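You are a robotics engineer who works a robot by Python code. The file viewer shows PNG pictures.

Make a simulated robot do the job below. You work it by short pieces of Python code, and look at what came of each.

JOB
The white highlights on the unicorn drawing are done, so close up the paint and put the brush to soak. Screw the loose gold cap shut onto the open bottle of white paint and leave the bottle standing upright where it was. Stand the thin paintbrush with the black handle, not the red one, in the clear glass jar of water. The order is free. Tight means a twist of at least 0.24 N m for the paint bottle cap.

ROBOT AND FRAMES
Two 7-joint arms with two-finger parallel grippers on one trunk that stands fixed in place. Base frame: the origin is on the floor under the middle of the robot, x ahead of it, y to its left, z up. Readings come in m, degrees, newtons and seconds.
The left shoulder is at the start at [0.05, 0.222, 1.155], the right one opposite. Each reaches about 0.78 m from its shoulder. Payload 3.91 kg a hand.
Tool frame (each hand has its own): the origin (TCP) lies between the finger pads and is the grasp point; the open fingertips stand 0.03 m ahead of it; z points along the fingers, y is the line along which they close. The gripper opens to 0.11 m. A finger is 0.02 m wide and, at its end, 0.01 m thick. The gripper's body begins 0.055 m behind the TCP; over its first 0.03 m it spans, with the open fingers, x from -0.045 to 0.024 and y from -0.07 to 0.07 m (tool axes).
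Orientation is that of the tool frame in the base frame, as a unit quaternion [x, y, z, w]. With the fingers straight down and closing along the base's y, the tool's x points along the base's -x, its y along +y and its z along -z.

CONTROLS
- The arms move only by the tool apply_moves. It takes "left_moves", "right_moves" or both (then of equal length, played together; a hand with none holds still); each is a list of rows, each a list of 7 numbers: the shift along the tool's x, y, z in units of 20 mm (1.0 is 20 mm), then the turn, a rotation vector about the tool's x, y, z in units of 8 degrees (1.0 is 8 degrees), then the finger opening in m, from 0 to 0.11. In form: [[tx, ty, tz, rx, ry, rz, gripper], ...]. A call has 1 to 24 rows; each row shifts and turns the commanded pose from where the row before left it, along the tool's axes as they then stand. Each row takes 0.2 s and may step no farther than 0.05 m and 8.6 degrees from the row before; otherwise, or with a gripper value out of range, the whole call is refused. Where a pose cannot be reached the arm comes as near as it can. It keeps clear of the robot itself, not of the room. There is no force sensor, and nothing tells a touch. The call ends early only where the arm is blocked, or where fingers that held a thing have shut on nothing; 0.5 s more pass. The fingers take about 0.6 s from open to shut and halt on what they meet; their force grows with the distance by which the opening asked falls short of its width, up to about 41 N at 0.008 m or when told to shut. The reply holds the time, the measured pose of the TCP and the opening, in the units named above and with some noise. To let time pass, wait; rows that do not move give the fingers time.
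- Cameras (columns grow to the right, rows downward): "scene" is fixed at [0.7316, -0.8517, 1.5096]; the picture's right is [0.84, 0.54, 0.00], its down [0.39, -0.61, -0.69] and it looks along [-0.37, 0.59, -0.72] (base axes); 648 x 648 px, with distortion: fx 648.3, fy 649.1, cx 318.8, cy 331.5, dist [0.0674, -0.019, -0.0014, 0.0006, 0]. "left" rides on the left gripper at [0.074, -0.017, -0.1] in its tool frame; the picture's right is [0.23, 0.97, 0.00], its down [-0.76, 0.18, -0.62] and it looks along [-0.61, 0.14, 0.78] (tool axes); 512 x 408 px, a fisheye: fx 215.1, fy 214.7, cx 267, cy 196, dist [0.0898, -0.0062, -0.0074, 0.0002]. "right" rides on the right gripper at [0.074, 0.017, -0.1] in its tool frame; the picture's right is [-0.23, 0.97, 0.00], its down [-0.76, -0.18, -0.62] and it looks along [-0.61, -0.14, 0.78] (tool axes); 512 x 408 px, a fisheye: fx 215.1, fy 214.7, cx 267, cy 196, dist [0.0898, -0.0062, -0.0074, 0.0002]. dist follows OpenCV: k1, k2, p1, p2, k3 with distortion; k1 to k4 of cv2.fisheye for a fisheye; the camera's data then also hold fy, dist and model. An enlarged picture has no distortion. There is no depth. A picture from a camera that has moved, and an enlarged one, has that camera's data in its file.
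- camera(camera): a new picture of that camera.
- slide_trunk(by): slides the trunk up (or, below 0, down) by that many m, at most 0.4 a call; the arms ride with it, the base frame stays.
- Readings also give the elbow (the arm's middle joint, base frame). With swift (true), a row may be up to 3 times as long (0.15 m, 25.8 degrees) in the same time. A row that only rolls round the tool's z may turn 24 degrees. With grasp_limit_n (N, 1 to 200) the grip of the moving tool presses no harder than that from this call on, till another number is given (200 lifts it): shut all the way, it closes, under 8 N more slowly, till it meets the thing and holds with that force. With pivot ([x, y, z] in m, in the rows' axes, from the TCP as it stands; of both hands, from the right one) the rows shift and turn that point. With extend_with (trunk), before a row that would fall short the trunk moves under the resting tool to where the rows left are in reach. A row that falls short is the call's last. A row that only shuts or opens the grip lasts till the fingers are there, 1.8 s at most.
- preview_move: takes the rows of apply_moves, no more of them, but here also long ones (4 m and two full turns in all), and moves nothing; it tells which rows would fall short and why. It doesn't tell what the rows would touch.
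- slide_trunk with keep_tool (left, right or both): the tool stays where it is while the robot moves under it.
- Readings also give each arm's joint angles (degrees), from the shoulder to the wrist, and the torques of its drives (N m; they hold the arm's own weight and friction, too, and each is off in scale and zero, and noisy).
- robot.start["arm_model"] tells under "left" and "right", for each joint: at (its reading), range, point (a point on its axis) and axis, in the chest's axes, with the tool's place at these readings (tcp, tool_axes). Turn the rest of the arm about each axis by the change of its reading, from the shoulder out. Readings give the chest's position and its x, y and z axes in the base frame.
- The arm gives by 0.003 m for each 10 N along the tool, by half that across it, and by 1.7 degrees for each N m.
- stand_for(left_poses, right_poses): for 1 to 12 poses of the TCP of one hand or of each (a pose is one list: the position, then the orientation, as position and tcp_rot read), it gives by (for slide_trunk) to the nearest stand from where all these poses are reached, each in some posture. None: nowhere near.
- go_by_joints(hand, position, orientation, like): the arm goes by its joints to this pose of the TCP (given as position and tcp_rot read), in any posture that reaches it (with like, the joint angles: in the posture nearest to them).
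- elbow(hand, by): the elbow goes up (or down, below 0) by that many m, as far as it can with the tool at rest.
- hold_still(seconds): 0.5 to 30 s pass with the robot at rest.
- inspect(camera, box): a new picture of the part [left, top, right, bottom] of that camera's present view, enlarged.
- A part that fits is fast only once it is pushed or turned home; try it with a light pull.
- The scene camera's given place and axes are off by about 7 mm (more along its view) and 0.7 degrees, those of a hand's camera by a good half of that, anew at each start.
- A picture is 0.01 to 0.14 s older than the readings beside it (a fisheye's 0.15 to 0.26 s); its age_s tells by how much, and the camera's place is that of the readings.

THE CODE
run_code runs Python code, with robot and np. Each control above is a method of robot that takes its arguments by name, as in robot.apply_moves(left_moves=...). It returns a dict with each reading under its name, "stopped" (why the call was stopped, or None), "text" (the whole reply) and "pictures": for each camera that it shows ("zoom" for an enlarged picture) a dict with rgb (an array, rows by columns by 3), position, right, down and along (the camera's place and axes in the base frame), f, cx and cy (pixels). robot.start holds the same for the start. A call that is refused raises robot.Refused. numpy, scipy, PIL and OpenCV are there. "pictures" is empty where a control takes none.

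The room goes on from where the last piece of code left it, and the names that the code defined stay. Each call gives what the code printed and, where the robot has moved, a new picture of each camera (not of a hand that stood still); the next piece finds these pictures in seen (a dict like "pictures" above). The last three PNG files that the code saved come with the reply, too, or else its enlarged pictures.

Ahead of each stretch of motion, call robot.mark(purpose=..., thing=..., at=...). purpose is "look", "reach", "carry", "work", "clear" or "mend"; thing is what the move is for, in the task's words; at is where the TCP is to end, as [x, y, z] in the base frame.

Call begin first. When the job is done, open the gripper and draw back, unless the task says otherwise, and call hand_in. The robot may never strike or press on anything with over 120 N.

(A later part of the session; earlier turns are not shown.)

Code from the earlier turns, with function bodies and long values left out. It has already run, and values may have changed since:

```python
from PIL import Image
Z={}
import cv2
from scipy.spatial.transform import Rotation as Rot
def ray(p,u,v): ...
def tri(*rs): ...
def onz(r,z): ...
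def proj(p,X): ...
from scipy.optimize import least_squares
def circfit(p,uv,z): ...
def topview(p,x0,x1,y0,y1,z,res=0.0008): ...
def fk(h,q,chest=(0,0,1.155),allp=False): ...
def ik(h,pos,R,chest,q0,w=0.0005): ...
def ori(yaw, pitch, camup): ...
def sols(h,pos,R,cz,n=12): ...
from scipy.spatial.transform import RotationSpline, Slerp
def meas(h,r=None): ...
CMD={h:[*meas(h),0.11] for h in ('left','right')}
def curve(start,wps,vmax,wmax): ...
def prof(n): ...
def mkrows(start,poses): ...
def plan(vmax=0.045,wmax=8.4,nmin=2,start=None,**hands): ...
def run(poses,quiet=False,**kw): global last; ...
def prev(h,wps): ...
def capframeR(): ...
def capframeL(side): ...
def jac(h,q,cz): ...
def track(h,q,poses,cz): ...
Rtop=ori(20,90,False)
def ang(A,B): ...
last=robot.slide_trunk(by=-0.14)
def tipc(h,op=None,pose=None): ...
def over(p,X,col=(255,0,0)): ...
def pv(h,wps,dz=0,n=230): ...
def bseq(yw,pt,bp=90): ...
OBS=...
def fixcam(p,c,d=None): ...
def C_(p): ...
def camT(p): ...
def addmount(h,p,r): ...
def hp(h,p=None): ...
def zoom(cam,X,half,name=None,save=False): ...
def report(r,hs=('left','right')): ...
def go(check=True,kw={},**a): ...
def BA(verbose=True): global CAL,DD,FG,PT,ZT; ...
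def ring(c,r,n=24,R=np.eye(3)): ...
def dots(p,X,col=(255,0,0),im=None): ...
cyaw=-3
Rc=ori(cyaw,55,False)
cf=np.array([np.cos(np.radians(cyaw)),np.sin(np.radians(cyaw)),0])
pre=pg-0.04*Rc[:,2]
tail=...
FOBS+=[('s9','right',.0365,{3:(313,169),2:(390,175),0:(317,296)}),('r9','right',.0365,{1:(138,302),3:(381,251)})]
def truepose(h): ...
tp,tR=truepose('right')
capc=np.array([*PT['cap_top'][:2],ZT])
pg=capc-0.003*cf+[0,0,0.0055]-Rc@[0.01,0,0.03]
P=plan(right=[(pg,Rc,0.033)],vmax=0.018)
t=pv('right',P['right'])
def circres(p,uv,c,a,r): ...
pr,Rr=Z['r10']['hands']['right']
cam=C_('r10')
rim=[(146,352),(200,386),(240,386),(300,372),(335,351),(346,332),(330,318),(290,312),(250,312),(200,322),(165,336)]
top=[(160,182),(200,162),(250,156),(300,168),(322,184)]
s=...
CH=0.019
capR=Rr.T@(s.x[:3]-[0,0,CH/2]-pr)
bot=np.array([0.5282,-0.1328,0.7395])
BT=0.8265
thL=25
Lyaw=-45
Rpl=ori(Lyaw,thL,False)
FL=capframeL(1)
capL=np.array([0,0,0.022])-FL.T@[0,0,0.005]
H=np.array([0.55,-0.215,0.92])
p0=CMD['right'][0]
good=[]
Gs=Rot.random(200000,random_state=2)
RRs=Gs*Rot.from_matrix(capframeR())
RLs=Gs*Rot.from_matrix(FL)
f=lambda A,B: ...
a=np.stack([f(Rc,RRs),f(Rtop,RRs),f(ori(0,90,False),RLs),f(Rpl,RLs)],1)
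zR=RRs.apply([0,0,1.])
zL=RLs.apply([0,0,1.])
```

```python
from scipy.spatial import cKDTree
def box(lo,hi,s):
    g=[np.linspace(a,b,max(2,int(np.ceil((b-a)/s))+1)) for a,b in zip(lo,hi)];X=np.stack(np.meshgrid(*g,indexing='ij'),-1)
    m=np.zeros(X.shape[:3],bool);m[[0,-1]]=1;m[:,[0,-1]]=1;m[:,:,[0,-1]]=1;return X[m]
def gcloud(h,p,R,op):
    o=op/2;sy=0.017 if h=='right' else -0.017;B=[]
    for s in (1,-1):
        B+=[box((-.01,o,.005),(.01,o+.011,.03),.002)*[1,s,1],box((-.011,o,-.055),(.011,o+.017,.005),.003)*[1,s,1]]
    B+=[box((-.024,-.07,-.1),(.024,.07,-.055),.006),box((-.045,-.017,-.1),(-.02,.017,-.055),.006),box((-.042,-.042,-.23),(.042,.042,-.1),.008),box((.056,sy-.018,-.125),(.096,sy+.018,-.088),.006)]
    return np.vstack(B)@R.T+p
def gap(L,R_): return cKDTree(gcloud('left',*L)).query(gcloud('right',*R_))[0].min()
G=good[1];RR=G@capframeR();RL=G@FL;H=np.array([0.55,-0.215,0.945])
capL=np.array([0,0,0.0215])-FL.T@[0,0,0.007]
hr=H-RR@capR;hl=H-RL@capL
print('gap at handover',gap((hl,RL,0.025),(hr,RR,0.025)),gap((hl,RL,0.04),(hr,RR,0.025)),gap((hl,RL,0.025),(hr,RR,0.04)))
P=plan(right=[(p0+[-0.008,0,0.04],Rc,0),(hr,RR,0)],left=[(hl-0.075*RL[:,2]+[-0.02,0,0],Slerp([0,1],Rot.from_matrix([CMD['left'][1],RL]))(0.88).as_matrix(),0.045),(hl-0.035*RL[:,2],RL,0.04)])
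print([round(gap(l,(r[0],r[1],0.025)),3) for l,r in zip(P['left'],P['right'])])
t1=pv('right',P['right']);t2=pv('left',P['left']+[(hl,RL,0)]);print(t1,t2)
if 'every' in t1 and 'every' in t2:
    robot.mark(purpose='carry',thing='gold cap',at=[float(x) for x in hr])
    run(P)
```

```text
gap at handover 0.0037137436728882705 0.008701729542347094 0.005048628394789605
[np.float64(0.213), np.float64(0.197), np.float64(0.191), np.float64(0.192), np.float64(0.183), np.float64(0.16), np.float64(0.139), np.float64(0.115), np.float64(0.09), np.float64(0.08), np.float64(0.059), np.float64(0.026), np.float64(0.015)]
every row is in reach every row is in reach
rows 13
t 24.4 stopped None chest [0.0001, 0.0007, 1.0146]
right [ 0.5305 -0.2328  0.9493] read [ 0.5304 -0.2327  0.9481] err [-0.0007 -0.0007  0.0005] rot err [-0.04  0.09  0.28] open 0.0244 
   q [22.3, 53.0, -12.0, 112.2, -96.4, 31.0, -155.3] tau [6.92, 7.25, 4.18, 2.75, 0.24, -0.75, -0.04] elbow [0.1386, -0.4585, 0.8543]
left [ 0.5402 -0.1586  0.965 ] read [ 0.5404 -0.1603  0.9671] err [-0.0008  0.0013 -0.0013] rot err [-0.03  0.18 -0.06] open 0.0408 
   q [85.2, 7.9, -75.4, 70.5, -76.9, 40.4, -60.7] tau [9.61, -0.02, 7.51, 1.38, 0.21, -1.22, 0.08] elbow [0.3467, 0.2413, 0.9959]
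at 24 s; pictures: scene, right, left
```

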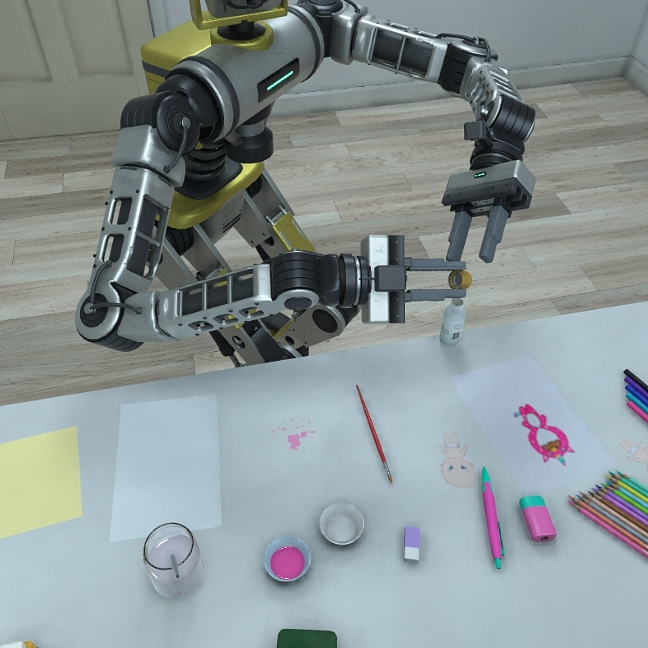

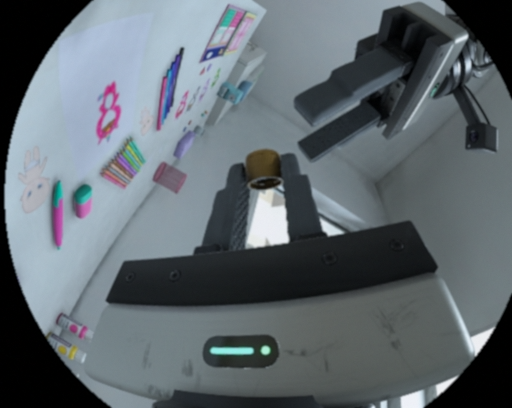

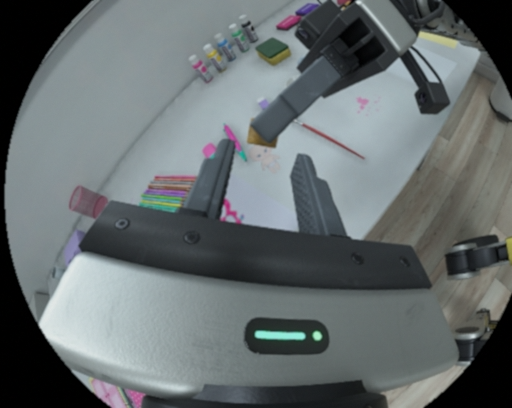

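```python
def caprings(c,Gm): return np.vstack([ring(c+Gm[:,2]*CH/2,0.0125,R=Gm),ring(c-Gm[:,2]*CH/2,0.0125,R=Gm)])
X=np.vstack([caprings(H,G),tipc('left',0.042,CMD['left'][:2]),tipc('right',0.0265,CMD['right'][:2])])
M=H-0.015*RL[:,2]
ims=[dots(zoom(c,M,w,c[0]+'11'),X) for c,w in (('left',50),('right',60),('scene',54))]
Image.fromarray(np.hstack(ims[:2])).save('a.png');Image.fromarray(ims[2]).save('b.png')
```

```text
at 24 s; pictures: a.png, b.png
```

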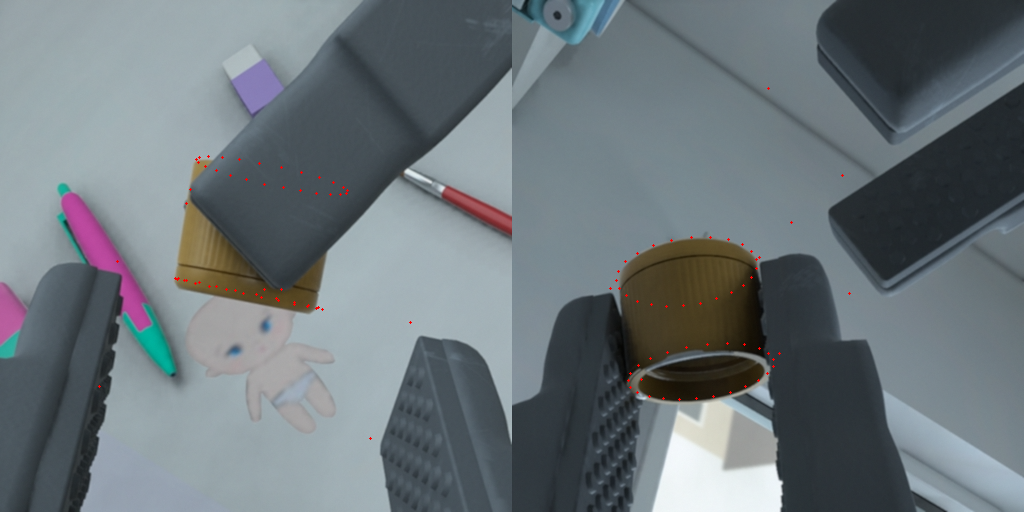

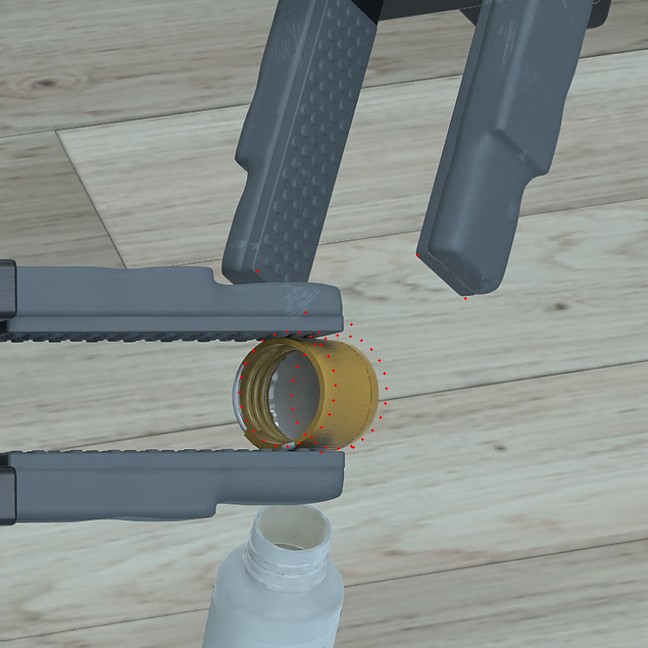

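```python
TL=tipc('left',0.042,CMD['left'][:2]);TR=tipc('right',0.0265,CMD['right'][:2])
for n in ('l11','r11','s11'): print(n,Z[n]['age_s'],proj(C_(n),TL).round(),proj(C_(n),TR).round(),sep='\n')
ims=[over(C_(zoom(c,M,w,c[0]+'11b')),np.vstack([TL,TR])) for c,w in (('left',50),('right',60),('scene',54))]
Image.fromarray(np.hstack(ims[:2])).save('a.png');Image.fromarray(ims[2]).save('b.png')
```

```text
l11
0.196
[[ 99. 386.]
 [117. 261.]
 [370. 438.]
 [410. 322.]]
[[186. 203.]
 [264. 289.]
 [190. 189.]
 [281. 289.]]
r11
0.226
[[279. 222.]
 [337. 293.]
 [256.  88.]
 [330. 175.]]
[[129. 379.]
 [ 98. 288.]
 [267. 353.]
 [247. 257.]]
s11
0.02
[[465. 298.]
 [417. 255.]
 [305. 312.]
 [257. 271.]]
[[353. 447.]
 [321. 452.]
 [351. 324.]
 [319. 332.]]
at 24 s; pictures: a.png, b.png
```

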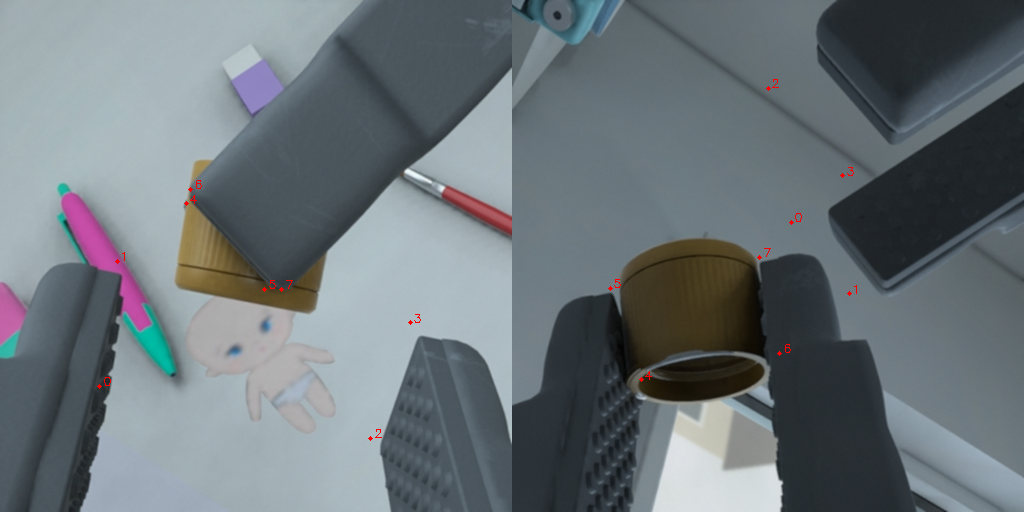

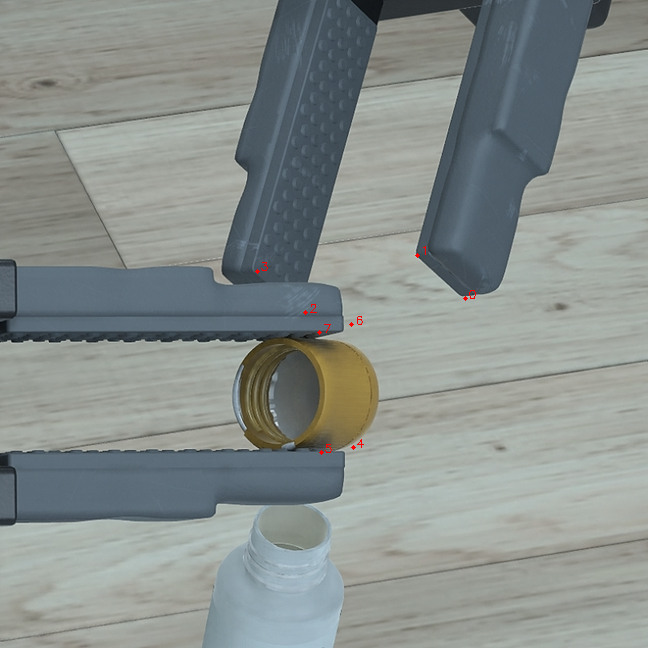

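```python
def rest(s=0.5):
    global last
    last=robot.hold_still(seconds=s);report(last)
rest()
ims=[over(C_(zoom(c,M,w,c[0]+'12')),np.vstack([TL,TR])) for c,w in (('left',50),('right',60),('scene',54))]
Image.fromarray(np.hstack(ims[:2])).save('a.png');Image.fromarray(ims[2]).save('b.png')
```

```text
t 24.9 stopped None chest [-0.0, 0.0006, 1.0146]
left [ 0.5398 -0.1584  0.965 ] read [ 0.5401 -0.1601  0.9671] err [-0.0011  0.0014 -0.0013] rot err [-0.01  0.14  0.02] open 0.0408 
   q [85.2, 8.0, -75.4, 70.6, -77.0, 40.3, -60.6] tau [9.83, 0.09, 8.01, 1.38, 0.36, -1.0, -0.04] elbow [0.3467, 0.2413, 0.9959]
right [ 0.5307 -0.233   0.9491] read [ 0.5306 -0.2328  0.9479] err [-0.0005 -0.0009  0.0003] rot err [0.02 0.15 0.25] open 0.0244 
   q [22.4, 53.0, -12.0, 112.2, -96.4, 31.1, -155.3] tau [6.88, 7.78, 4.42, 2.81, 0.2, -0.8, 0.01] elbow [0.1367, -0.4582, 0.8545]
at 25 s; pictures: scene, a.png, b.png
```

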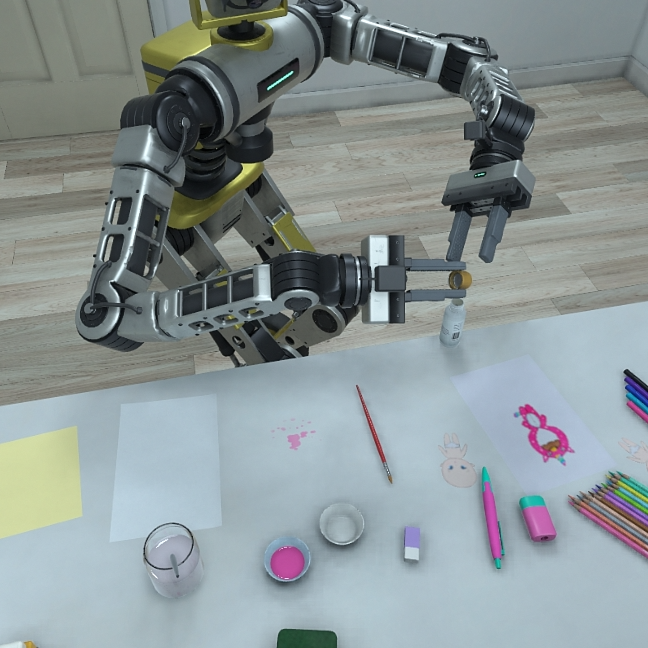

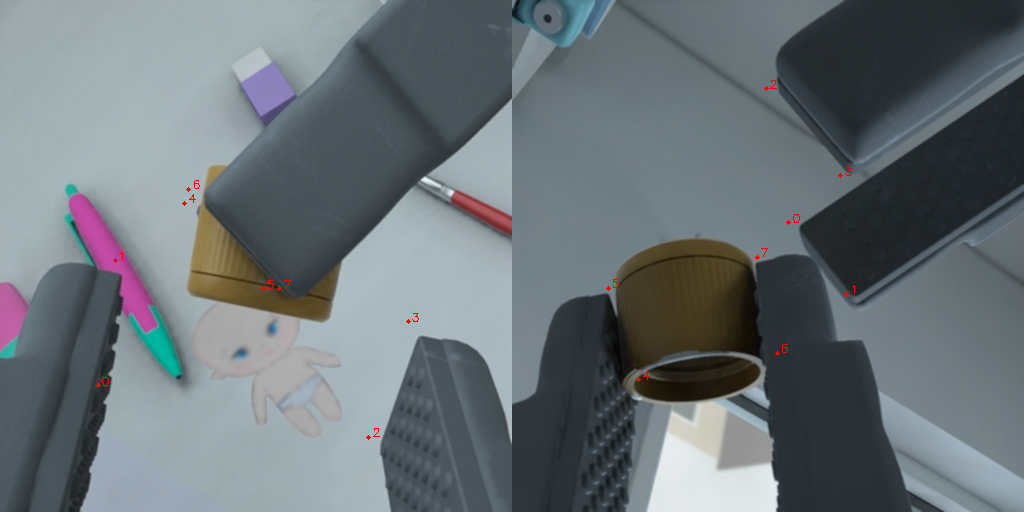

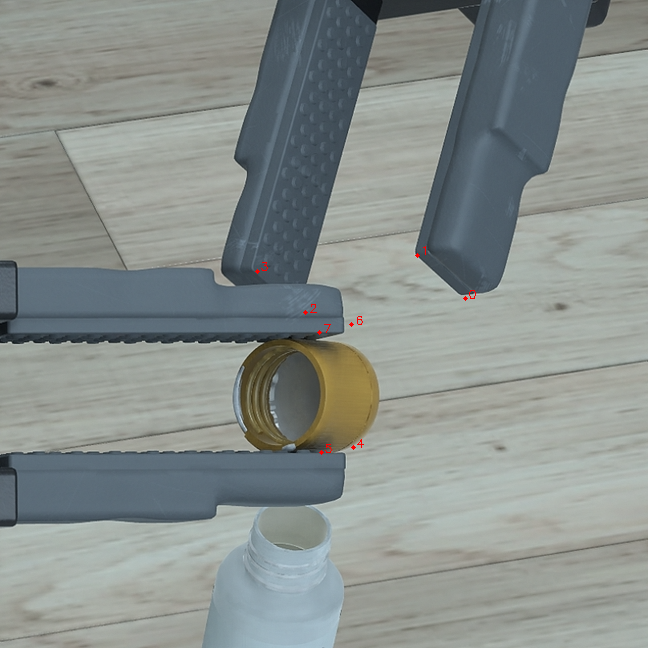

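```python
def camOn(n,pose):
    p=C_(n);t,R=p['hands'][p['cam']];D=pose[1]@R.T
    return dict(p,position=pose[0]+D@(p['position']-t),right=D@p['right'],down=D@p['down'],along=D@p['along'])
def f(x):
    L=(CMD['left'][0]+x[:3],CMD['left'][1]);Rp=(CMD['right'][0]+x[3:6],CMD['right'][1]);c=Rp[0]+Rp[1]@(capR+[x[6],0,x[7]])
    a=Rot.from_rotvec(RR[:,1]*x[8]).apply(G[:,2])
    TL=tipc('left',0.042,L);TR=tipc('right',0.0265,Rp);cl,cr,cs=camOn('l12',L),camOn('r12',Rp),C_('s12')
    return np.r_[(proj(cr,TL)-[(288,230),(343,304),(266,85),(340,176)]).ravel()/2,(proj(cs,TL[:2])-[(464,295),(416,255)]).ravel(),(proj(cs,TR[[0,2]])-[(345,453),(344,332)]).ravel(),
      circres(cr,[(110,381),(130,398),(170,404),(220,396),(253,370),(230,355),(190,351),(140,361)],c-a*x[9]/2,a,0.0125),
      circres(cr,[(120,258),(150,243),(185,238),(225,246)],c+a*x[9]/2,a,0.012),
      circres(cs,[(233,395),(243,360),(275,339),(310,357),(326,400),(313,440),(243,433)],c-a*x[9]/2,a,0.0125),
      proj(cl,c+a*x[9]/2)[0]-[258,307],x[:6]/0.002,x[8]/0.03]
s=least_squares(f,np.r_[np.zeros(9),CH],x_scale=0.001);print(s.x,s.fun.round(1))
dL,dR=s.x[:3],s.x[3:6];Hc=CMD['right'][0]+dR+RR@(capR+[s.x[6],0,s.x[7]])
print('cap offset in L axes',RL.T@(Hc-dL-H))
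```

```text
[-0.0005 -0.0002  0.0003 -0.0007 -0.0017 -0.0014  0.0002  0.0003 -0.0019
  0.02  ] [-1.  -2.8  0.4 -3.9  0.7  3.2  1.2  1.6 -1.5  2.2 -1.3 -1.3  0.6  2.4
  0.4  0.4 -3.2  2.3  0.1 -0.3  5.3  4.6  1.1 -0.6  1.8 -0.  -0.3 -0.1
  0.8 -0.9 -0.1  4.8  1.2 -2.7  1.1  1.8 -0.7 -0.3 -0.1  0.1 -0.3 -0.8
 -0.7 -0.1]
cap offset in L axes [-0.0008  0.0009  0.0018]
at 25 s; pictures: none, as the robot has not moved
```

```python
CH=0.0197
hl2=hl+(Hc-dL-H)
robot.mark(purpose='reach',thing='gold cap',at=[float(x) for x in hl2])
P=plan(left=[(hl2,RL,0.038)],vmax=0.018);P['left']+=[(hl2,RL,0.038),(hl2,RL,0.0)]
t=pv('left',P['left']);print(t)
if 'every' in t:
    run(P,grasp_limit_n=20)
    ims=[zoom(c,H,w,c[0]+'13')['rgb'] for c,w in (('left',50),('right',50),('scene',54))]
    Image.fromarray(np.hstack(ims[:2])).save('a.png');Image.fromarray(ims[2]).save('b.png');print(last['right_opening'])
```

```text
every row is in reach
rows 6
t 27.4 stopped None chest [-0.0, 0.0006, 1.0146]
left [ 0.5483 -0.1902  0.9486] read [ 0.5461 -0.1918  0.9502] err [ 0.0001  0.0014 -0.0006] rot err [ 0.13  0.12 -0.04] open 0.0245 
   q [83.9, 1.6, -75.7, 63.1, -77.2, 39.0, -63.7] tau [9.73, -1.54, 6.98, 2.42, 0.66, -0.64, -0.03] elbow [0.3468, 0.21, 0.9871]
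0.0244
at 27 s; pictures: scene, left, a.png, b.png
```

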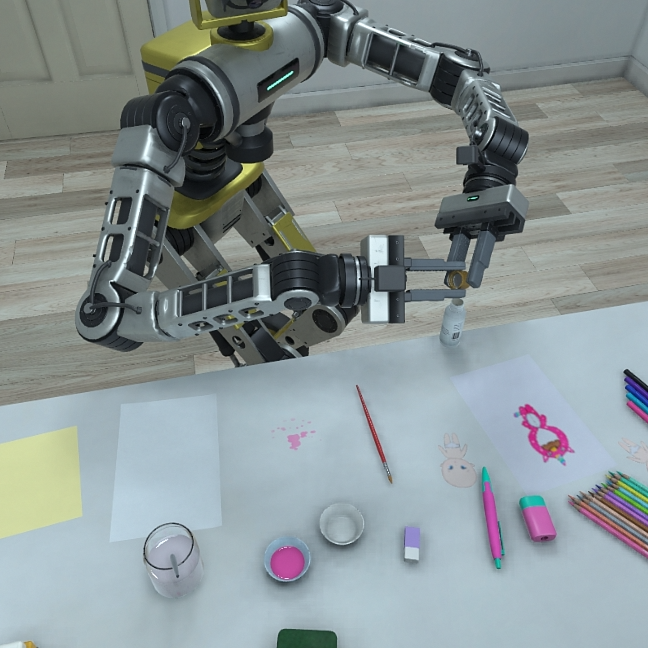

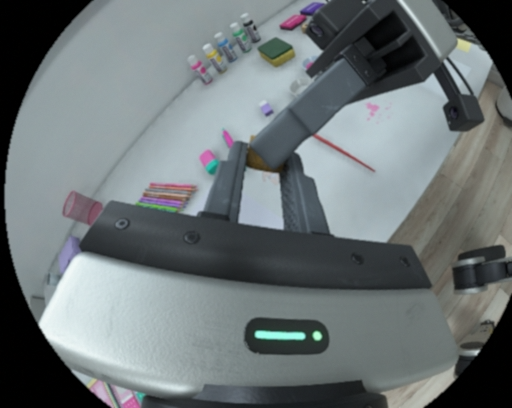

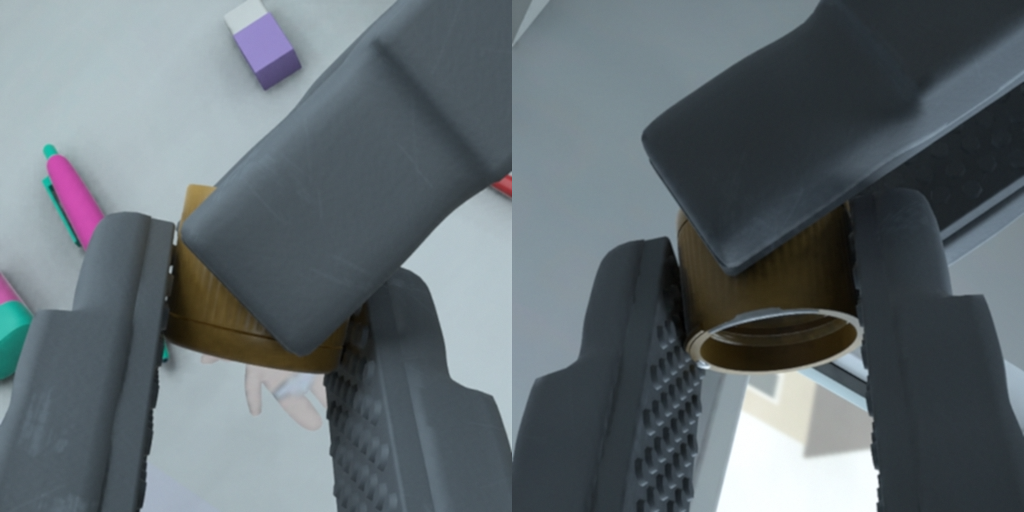

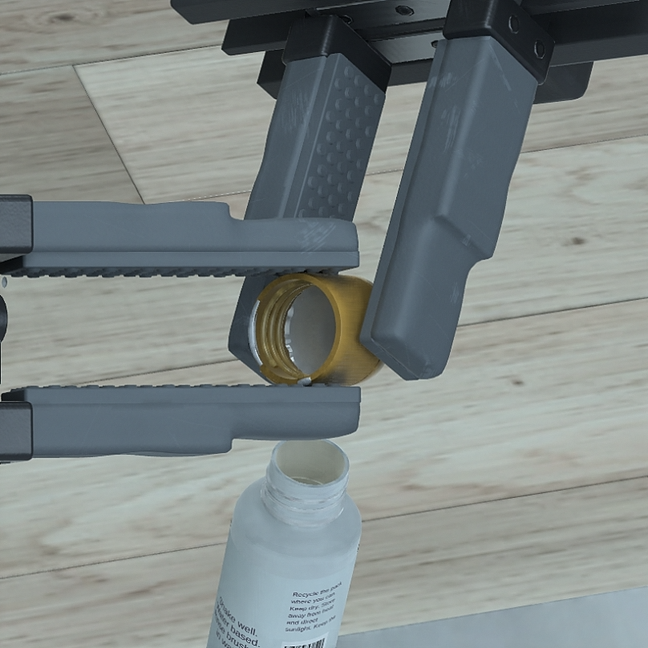

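```python
CMD['right'][0]=CMD['right'][0]+dR*0.8;CMD['left'][0]=CMD['left'][0]+dL
bot=np.array([0.5281,-0.1327,0.7395]);BT=0.8265
bcloud=np.vstack([ring(bot+[0,0,z],0.0165 if z<0.072 else 0.011,16) for z in np.arange(0,0.088,0.004)])
def bgap(h,w): c=gcloud(h,*w);return round(float(cKDTree(bcloud).query(c)[0].min()),3)
hr=CMD['right'][0];hl=CMD['left'][0];rb=hr-0.045*RR[:,2]
P1={'right':[(hr,RR,0.038)]+plan(start={'right':(hr,RR,0.038)},right=[(rb,RR,0.04)],vmax=0.03)['right']}
print([round(gap((hl,RL,0.025),r),3) for r in P1['right']])
hov=np.array([*bot[:2],BT+0.009+CH/2])-Rpl@capL
Rw=ori(25,58,False);pw=np.array([0.478,-0.208,0.92])
sl=lambda A,B,s:Slerp([0,1],Rot.from_matrix([A,B]))(s).as_matrix()
P2=plan(start={'right':P1['right'][-1],'left':CMD['left']},left=[(hov+[0,0,0.035],sl(RL,Rpl,0.9),0),(hov,Rpl,0)],right=[(pw,Rw,0.04)])
gs=[round(float(gap((l[0],l[1],0.025),r)),3) for l,r in zip(P2['left'],P2['right'])];bs=[bgap('left',(l[0],l[1],0.025)) for l in P2['left']];print(gs,bs)
t1=pv('right',P1['right']+P2['right'][1::2]+[P2['right'][-1],(bot+[0,0,0.15],Rtop,0),(bot+[0,0,0.11],Rtop,0)]);t2=pv('left',P2['left']+[(hov-[0,0,0.02],Rpl,0),(hov-[0,0,0.075],ori(Lyaw,28,False),0)]);print(t1,t2)
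if 'every' in t1 and 'every' in t2 and min(gs)>0.012 and min(bs)>0.008:
    robot.mark(purpose='clear',thing='gold cap',at=[float(x) for x in rb]);run(P1)
    print(last['left_opening'])
    if 0.022<last['left_opening']<0.027:
        robot.mark(purpose='carry',thing='gold cap',at=[float(x) for x in hov-[0,0,0.016]]);run(P2,quiet=True);rest()
        N=np.array([*bot[:2],BT]);X=np.vstack([caprings(hov+Rpl@capL,np.eye(3)),ring(N,0.0098)])
        ims=[dots(zoom(c,N+[0,0,0.003],w,c[0]+'14'),X) for c,w in (('left',45),('right',40),('scene',54))]
        Image.fromarray(np.hstack(ims[:2])).save('a.png');Image.fromarray(ims[2]).save('b.png')
```

```text
[np.float64(0.005), np.float64(0.005), np.float64(0.017), np.float64(0.024), np.float64(0.029)]
[0.033, 0.035, 0.037, 0.04, 0.038, 0.035, 0.033, 0.031, 0.03, 0.03, 0.031, 0.031, 0.033, 0.032, 0.031, 0.03, 0.035, 0.04] [0.098, 0.097, 0.098, 0.092, 0.087, 0.084, 0.081, 0.076, 0.072, 0.068, 0.064, 0.059, 0.055, 0.051, 0.048, 0.039, 0.024, 0.016]
right : row 16, 17 (row 16: the arm would meet the other arm; short by 0.041 m and 14.0 degrees; the last pose is in reach with the trunk moved by -0.15 m; with extend_with the robot looks for a place from which the rows are in re every row is in reach
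at 27 s; pictures: scene
```

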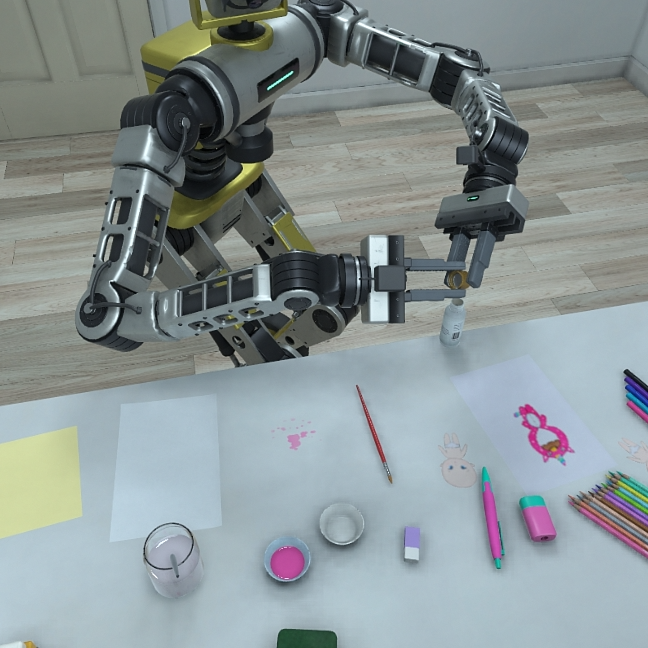

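```python
def pv2(P):
    return robot.preview_move(**{h+'_moves':mkrows(CMD[h],v) for h,v in P.items()})['text'].split('\n')[0][:300]
robot.mark(purpose='clear',thing='gold cap',at=[float(x) for x in rb]);run(P1)
print(last['left_opening']);t=pv2(P2);print(t)
if 0.022<last['left_opening']<0.027 and 'every' in t:
    robot.mark(purpose='carry',thing='gold cap',at=[float(x) for x in hov-[0,0,0.016]]);run(P2,quiet=True);rest()
    N=np.array([*bot[:2],BT]);X=np.vstack([caprings(hov+Rpl@capL,np.eye(3)),ring(N,0.0098)])
    ims=[dots(zoom(c,N+[0,0,0.003],w,c[0]+'14'),X) for c,w in (('left',45),('right',40),('scene',54))]
    Image.fromarray(np.hstack(ims[:2])).save('a.png');Image.fromarray(ims[2]).save('b.png')
```

```text
rows 5
t 29.0 stopped None chest [-0.0, 0.0006, 1.0148]
right [ 0.495  -0.2619  0.9516] read [ 0.4942 -0.2616  0.9508] err [-0.0004 -0.0006  0.0003] rot err [-0.02  0.27  0.32] open 0.0382 
   q [9.2, 58.1, 0.4, 117.2, -87.0, 30.7, -160.9] tau [5.78, 9.46, 4.27, 2.6, 0.32, -0.73, -0.04] elbow [0.0948, -0.474, 0.8635]
0.0245
every row is in reach
t 33.6 stopped None chest [-0.0, 0.0006, 1.0149]
left [ 0.5111 -0.1189  0.8624] read [ 0.5125 -0.1189  0.8605] err [-0.0032  0.0001  0.001 ] rot err [ 0.47  0.2  -0.04] open 0.0245 
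   q [90.5, 14.9, -104.4, 98.7, -158.8, 37.8, -99.2] tau [9.47, 0.15, 8.03, -0.34, -0.69, -0.21, -0.02] elbow [0.3394, 0.2818, 1.0157]
right [ 0.4769 -0.2071  0.9195] read [ 0.4779 -0.2085  0.9187] err [-0.0011  0.0009 -0.0005] rot err [-0.15 -0.05 -0.15] open 0.0382 
   q [61.2, 50.8, -40.4, 116.1, -111.3, 92.6, -154.2] tau [7.48, 2.81, 4.27, 0.77, -0.28, -0.42, -0.02] elbow [0.2304, -0.4466, 0.9329]
at 34 s; pictures: scene, right, left, a.png, b.png
```

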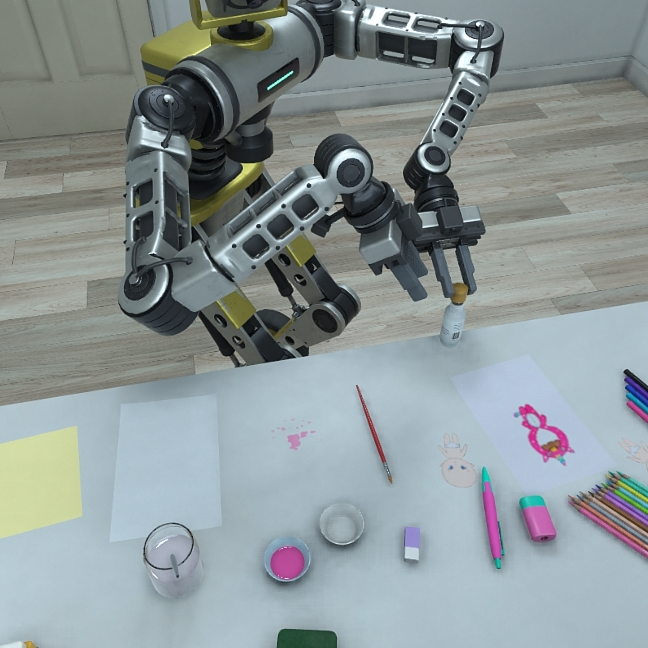

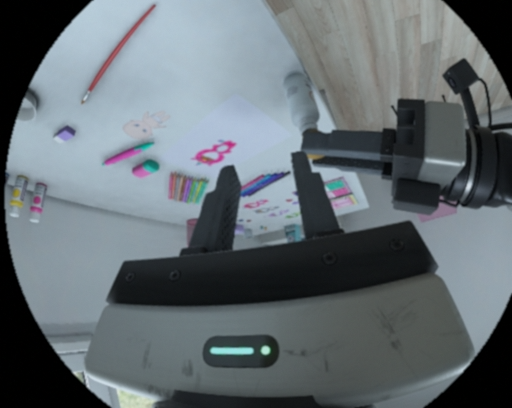

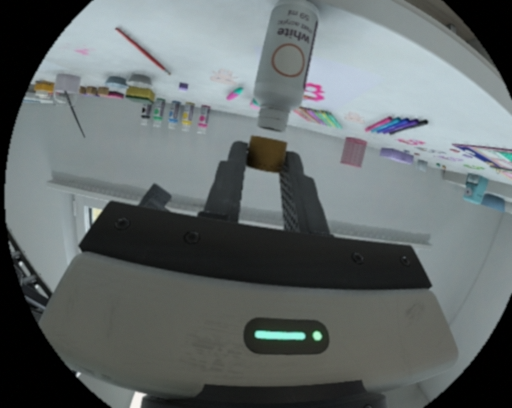

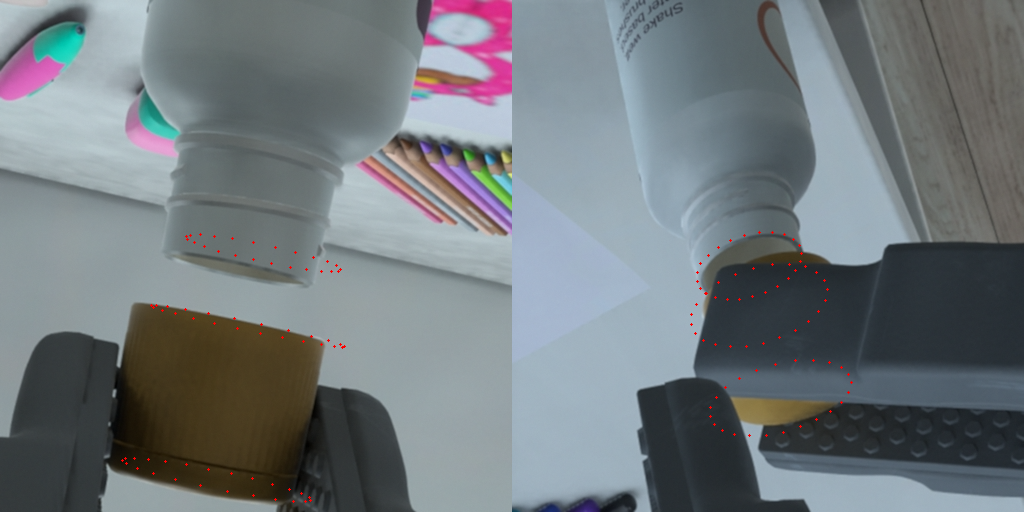

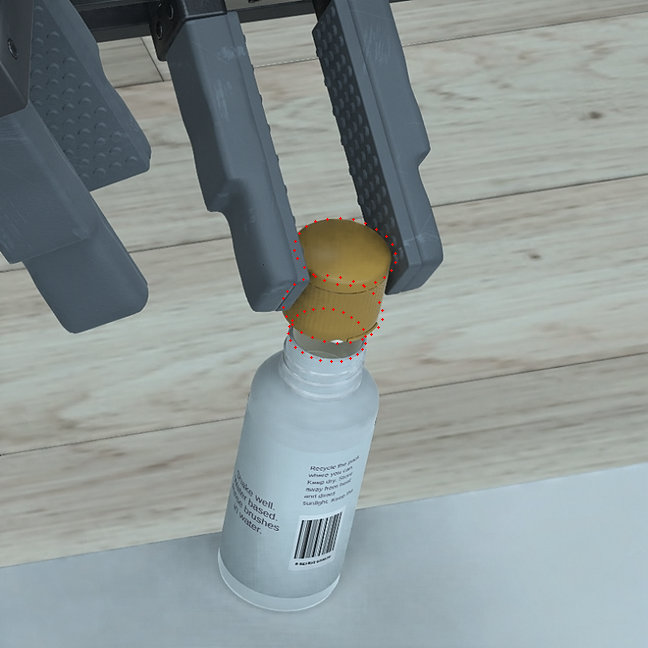

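```python
def crop(n,x0,y0,w,k,im=None):
    im=Z[n]['rgb'] if im is None else im
    c=cv2.resize(im[y0:y0+w,x0:x0+w],None,fx=k,fy=k,interpolation=cv2.INTER_CUBIC).astype(float)
    lo,hi=np.percentile(c,[0.5,99.8]);return (np.clip((c-lo)/(hi-lo),0,1)**0.8*255).astype(np.uint8)
Image.fromarray(crop('s14',250,200,200,4)).save('a.png');Image.fromarray(crop('r14',150,160,200,4)).save('b.png');Image.fromarray(crop('l14',90,110,400,2)).save('c.png')
```

```text
at 34 s; pictures: a.png, b.png, c.png
```

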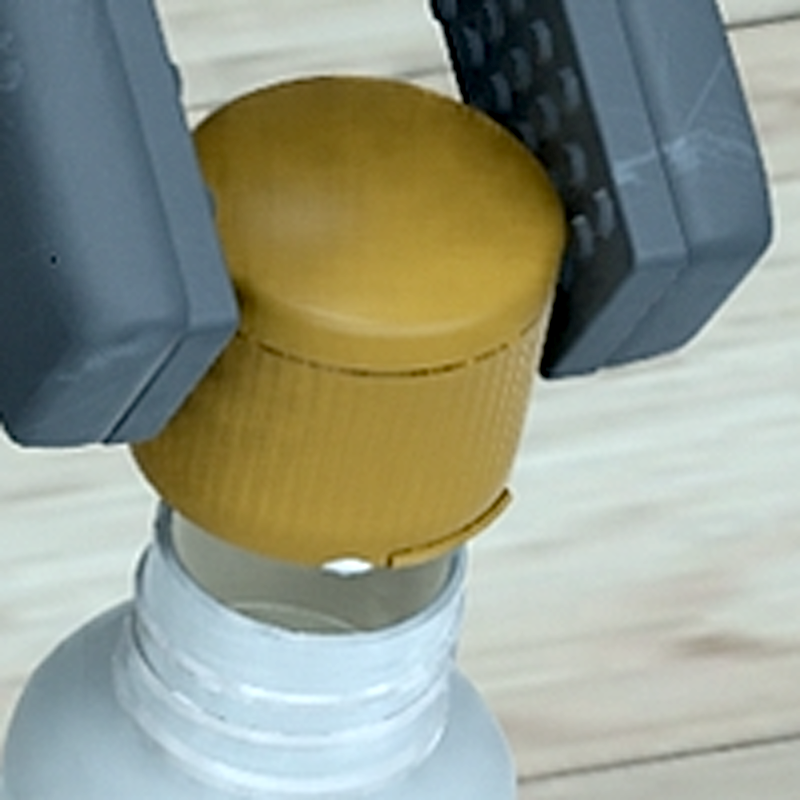

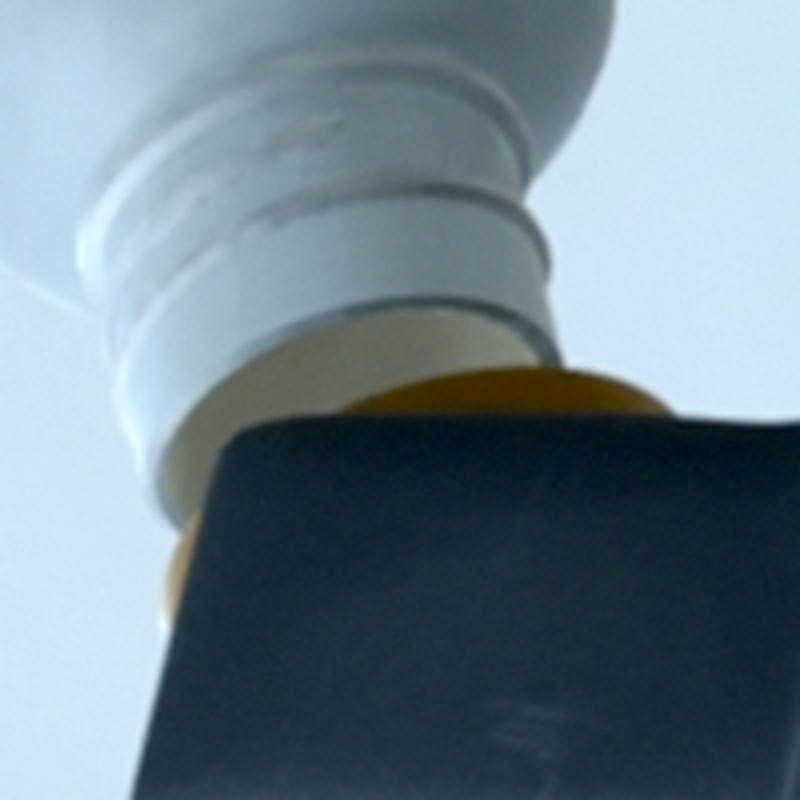

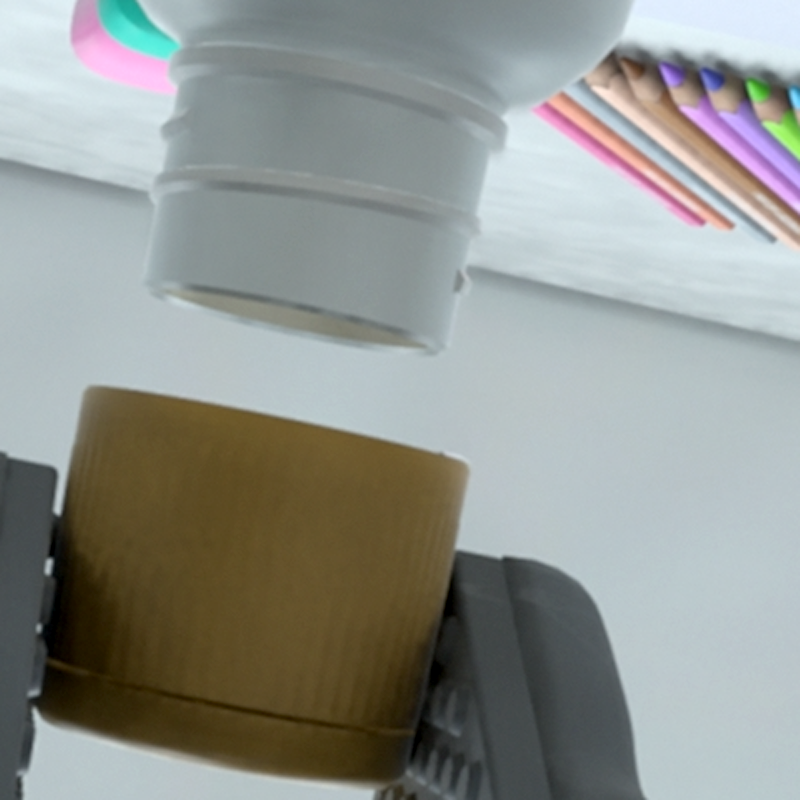

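```python
def un(pts,x0,y0,k): return (np.array(pts,float)+0.5)/k-0.5+[x0,y0]
E={'s14':dict(nin=un([(170,520),(180,565),(220,605),(280,629),(340,634),(400,621),(440,592),(453,560)],250,200,4),
              rim=un([(133,455),(160,497),(210,535),(270,560),(310,566),(380,566)],250,200,4),
              line=un([(260,345),(310,365),(380,375),(440,369),(500,347)],250,200,4)),
 'r14':dict(nin=un([(170,500),(166,470),(200,415),(260,358),(330,322),(410,307),(480,318),(530,350)],150,160,4),
            nout=un([(148,480),(165,518),(410,296),(490,309),(545,345),(562,370)],150,160,4),
            rim=un([(345,410),(400,387),(460,372),(530,366),(600,376),(665,408),(185,535),(168,580)],150,160,4)),
 'l14':dict(nout=un([(145,285),(200,284),(290,299),(380,322),(444,347),(400,351),(300,338),(200,312)],90,110,2),
            rim=un([(83,389),(110,385),(200,400),(300,421),(400,443),(470,465)],90,110,2),
            line=un([(50,662),(120,682),(200,702),(300,722),(380,733),(412,733)],90,110,2))}
up=np.array([0,0,1.])
def f(x):
    N,Cc=x[:3],x[3:6];a=np.array([x[6],x[7],1.]);r=[]
    for i,(n,e) in enumerate(E.items()):
        p=C_(n)
        if i: p=dict(p,position=p['position']+x[9+3*i:12+3*i])
        for k,uv in e.items():
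            c,ax,rr=dict(nin=(N,up,x[8]),nout=(N,up,x[9]),rim=(Cc,a,x[10]),line=(Cc+a*x[11],a,x[10]-0.0002))[k]
            r.append(circres(p,uv,c,ax,rr)/0.6)
    return np.r_[np.concatenate(r),x[12:18]/0.0015,(x[10]-0.0124)/0.0002,x[6:8]/0.03]
s=least_squares(f,np.r_[N,N+[0,0,0.007],0,0,0.009,0.0098,0.0124,0.017,np.zeros(6)],x_scale=0.001)
x=s.x;Cv=np.linalg.inv(s.jac.T@s.jac);A=np.zeros((3,18));A[:,:3]=-np.eye(3);A[:,3:6]=np.eye(3)
print(x,s.fun.round(1));print('cap - neck',(x[3:6]-x[:3])*1000,np.sqrt(np.diag(A@Cv@A.T))*1000,'tilt',np.degrees(x[6:8]));off=x[3:6]-x[:3];Nf=x[:3]
```

```text
[ 0.5282 -0.1328  0.8268  0.5269 -0.1311  0.8335 -0.0092  0.0104  0.0089
  0.0097  0.0122  0.0165 -0.001  -0.0012  0.0008  0.0038  0.0006 -0.0024] [-0.2  0.7  0.8  0.1 -0.5 -0.4  0.3  0.4 -0.5 -0.2 -0.1  0.3 -0.5 -0.7
 -0.   0.5  0.4  0.   0.2  0.5  0.1 -3.4 -0.8  1.5  1.9  0.3 -0.8  0.9
 -0.6  2.  -0.4 -1.6  0.1 -1.   0.1  0.4  0.3 -0.5 -0.4 -0.3 -0.2 -2.3
  1.7  2.6  1.6 -0.2 -0.2  3.3  2.   1.4  1.1  0.4 -0.4  0.8  0.4  0.6
  0.7 -0.6 -1.  -0.2  0.3 -0.7 -0.8  0.5  2.5  0.4 -1.6 -1.  -0.3  0.3]
cap - neck [-1.3437  1.6546  6.6864] [0.0895 0.0895 0.0579] tilt [-0.5286  0.5944]
at 34 s; pictures: none, as the robot has not moved
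```

```python
cL=CMD['left'][0]+Rpl@(capL)-[0,0,CH/2];rimL=Rpl.T@(cL-CMD['left'][0])
Rpl=ori(Lyaw,25.6,False)
c1=cL-off+[0,0,0.0012]
go(left=[(c1-Rpl@rimL,Rpl,0)],kw=dict(quiet=True));rest()
X=np.vstack([ring(Nf+[0,0,0.0012],0.0122),ring(Nf,0.0097)])
ims=[zoom(c,N+[0,0,0.003],w,c[0]+'15')['rgb'] for c,w in (('left',45),('right',40),('scene',54))]
Image.fromarray(crop('s15',250,200,200,4)).save('a.png');Image.fromarray(crop('r15',150,160,200,4)).save('b.png');Image.fromarray(crop('l15',90,110,400,2)).save('c.png')
```

```text
t 34.9 stopped None chest [-0.0, 0.0006, 1.0149]
left [ 0.5138 -0.1216  0.8568] read [ 0.5148 -0.1203  0.8547] err [-0.002  -0.0008  0.0006] rot err [0.36 0.16 0.06] open 0.0245 
   q [90.1, 14.2, -104.8, 97.4, -158.6, 37.4, -99.5] tau [8.92, -0.33, 8.07, -0.21, -0.74, -0.21, -0.02] elbow [0.3438, 0.273, 1.011]
right [ 0.4768 -0.2072  0.9194] read [ 0.4779 -0.2086  0.9187] err [-0.0012  0.0008 -0.0006] rot err [-0.15 -0.05 -0.14] open 0.0382 
   q [61.2, 50.8, -40.4, 116.1, -111.3, 92.6, -154.2] tau [7.77, 3.0, 4.41, 0.6, -0.31, -0.4, -0.02] elbow [0.2304, -0.4466, 0.9329]
at 35 s; pictures: scene, left, a.png, b.png, c.png
```

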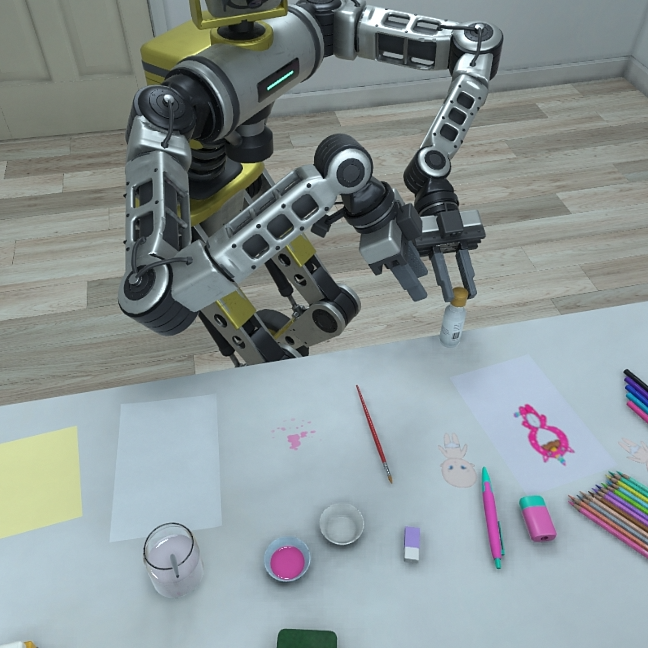

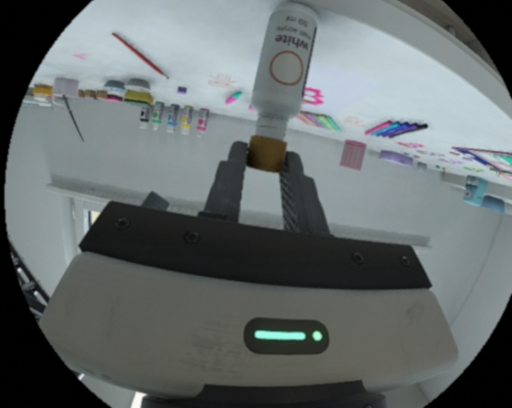

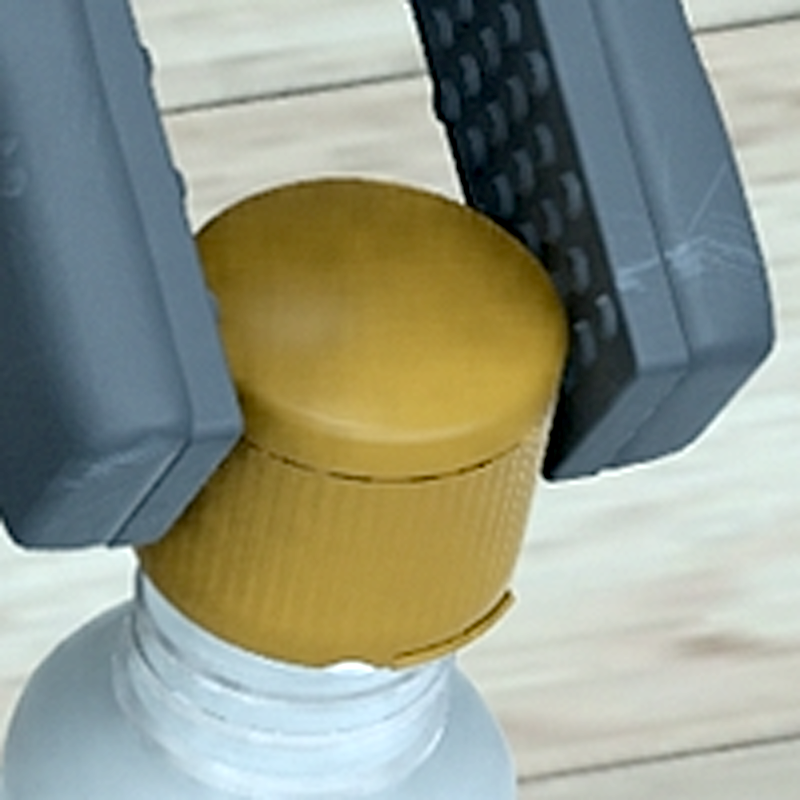

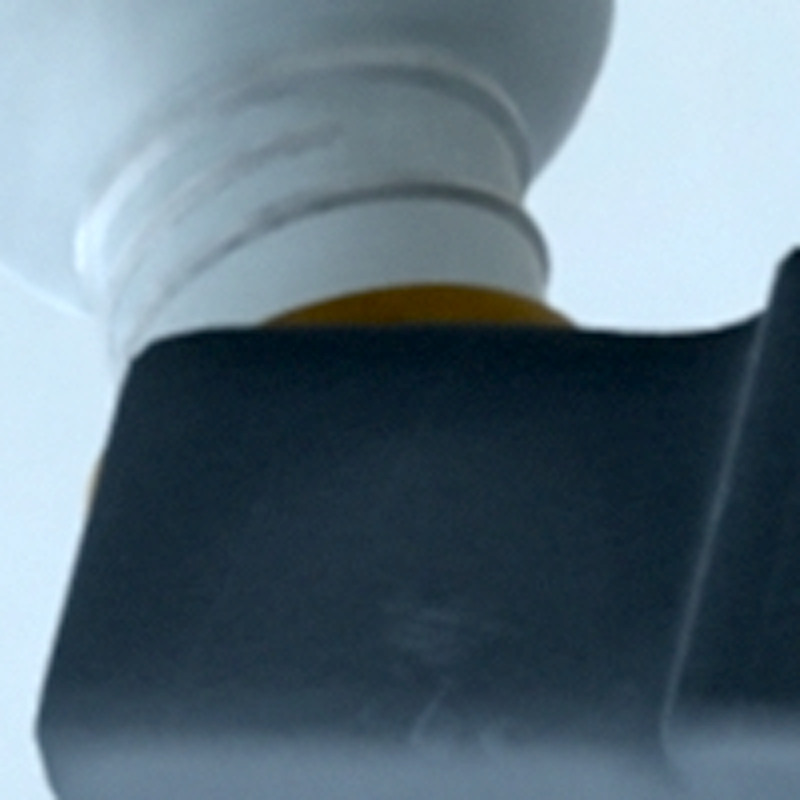

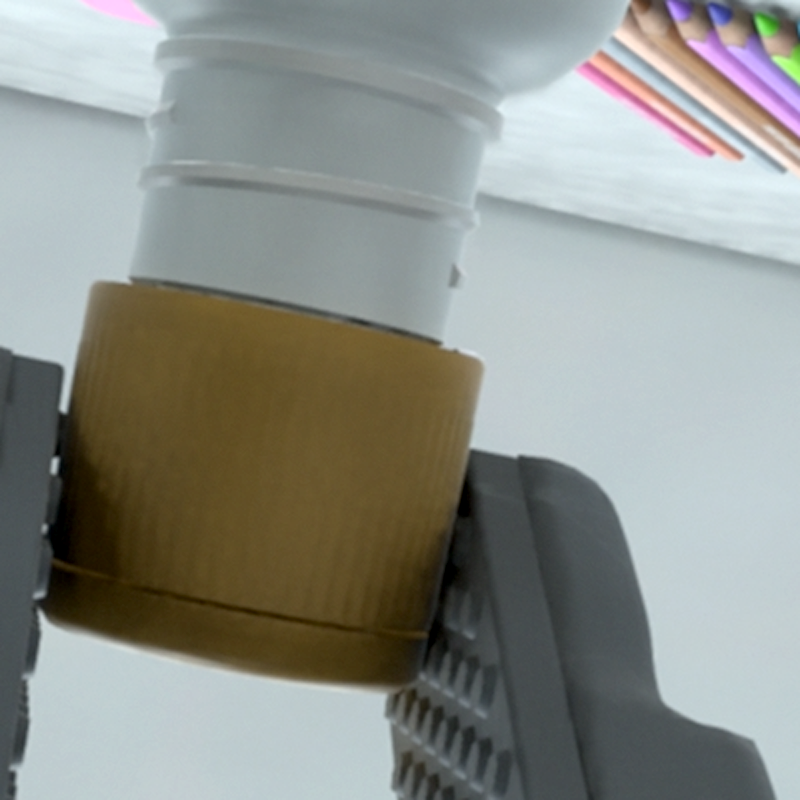

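```python
C14=x[3:6].copy();dRc=x[12:15].copy();dLc=x[15:18].copy()
def shifted(n,d): p=C_(n);return dict(p,position=p['position']+d)
e={'s15':un([(137,555),(165,600),(215,640),(275,664),(315,669),(385,669)],250,200,4),'r15':un([(258,323),(310,305),(370,290),(440,283),(510,295),(572,322),(100,460),(87,498)],150,160,4)}
s=least_squares(lambda c:np.r_[circres(C_('s15'),e['s15'],c,up,0.0122),circres(shifted('r15',dRc),e['r15'],c,up,0.0122)],Nf,x_scale=0.001)
o2=s.x-Nf;print(o2*1000,s.fun.round(1),Z['r14']['cx'],Z['r15']['cx'])
if np.linalg.norm(o2[:2])<0.0008:
    c2=c1-[o2[0],o2[1],0.0085]
    go(left=[(c2-Rpl@rimL,Rpl,0)],vmax=0.004,kw=dict(quiet=True));rest()
    ims=[zoom(c,N+[0,0,0.003],w,c[0]+'16')['rgb'] for c,w in (('left',45),('right',40),('scene',54))]
    Image.fromarray(crop('s16',250,200,200,4)).save('a.png');Image.fromarray(ims[1]).save('b.png');Image.fromarray(crop('l16',90,110,400,2)).save('c.png')
```

```text
[ 0.7599 -0.3014  0.4515] [-0.7 -0.4  0.   0.1 -0.6 -0.6  0.4  0.1  0.3  0.5 -0.4 -0.1 -0.   0.6] -11.0 -11.0
at 35 s; pictures: none, as the robot has not moved
```

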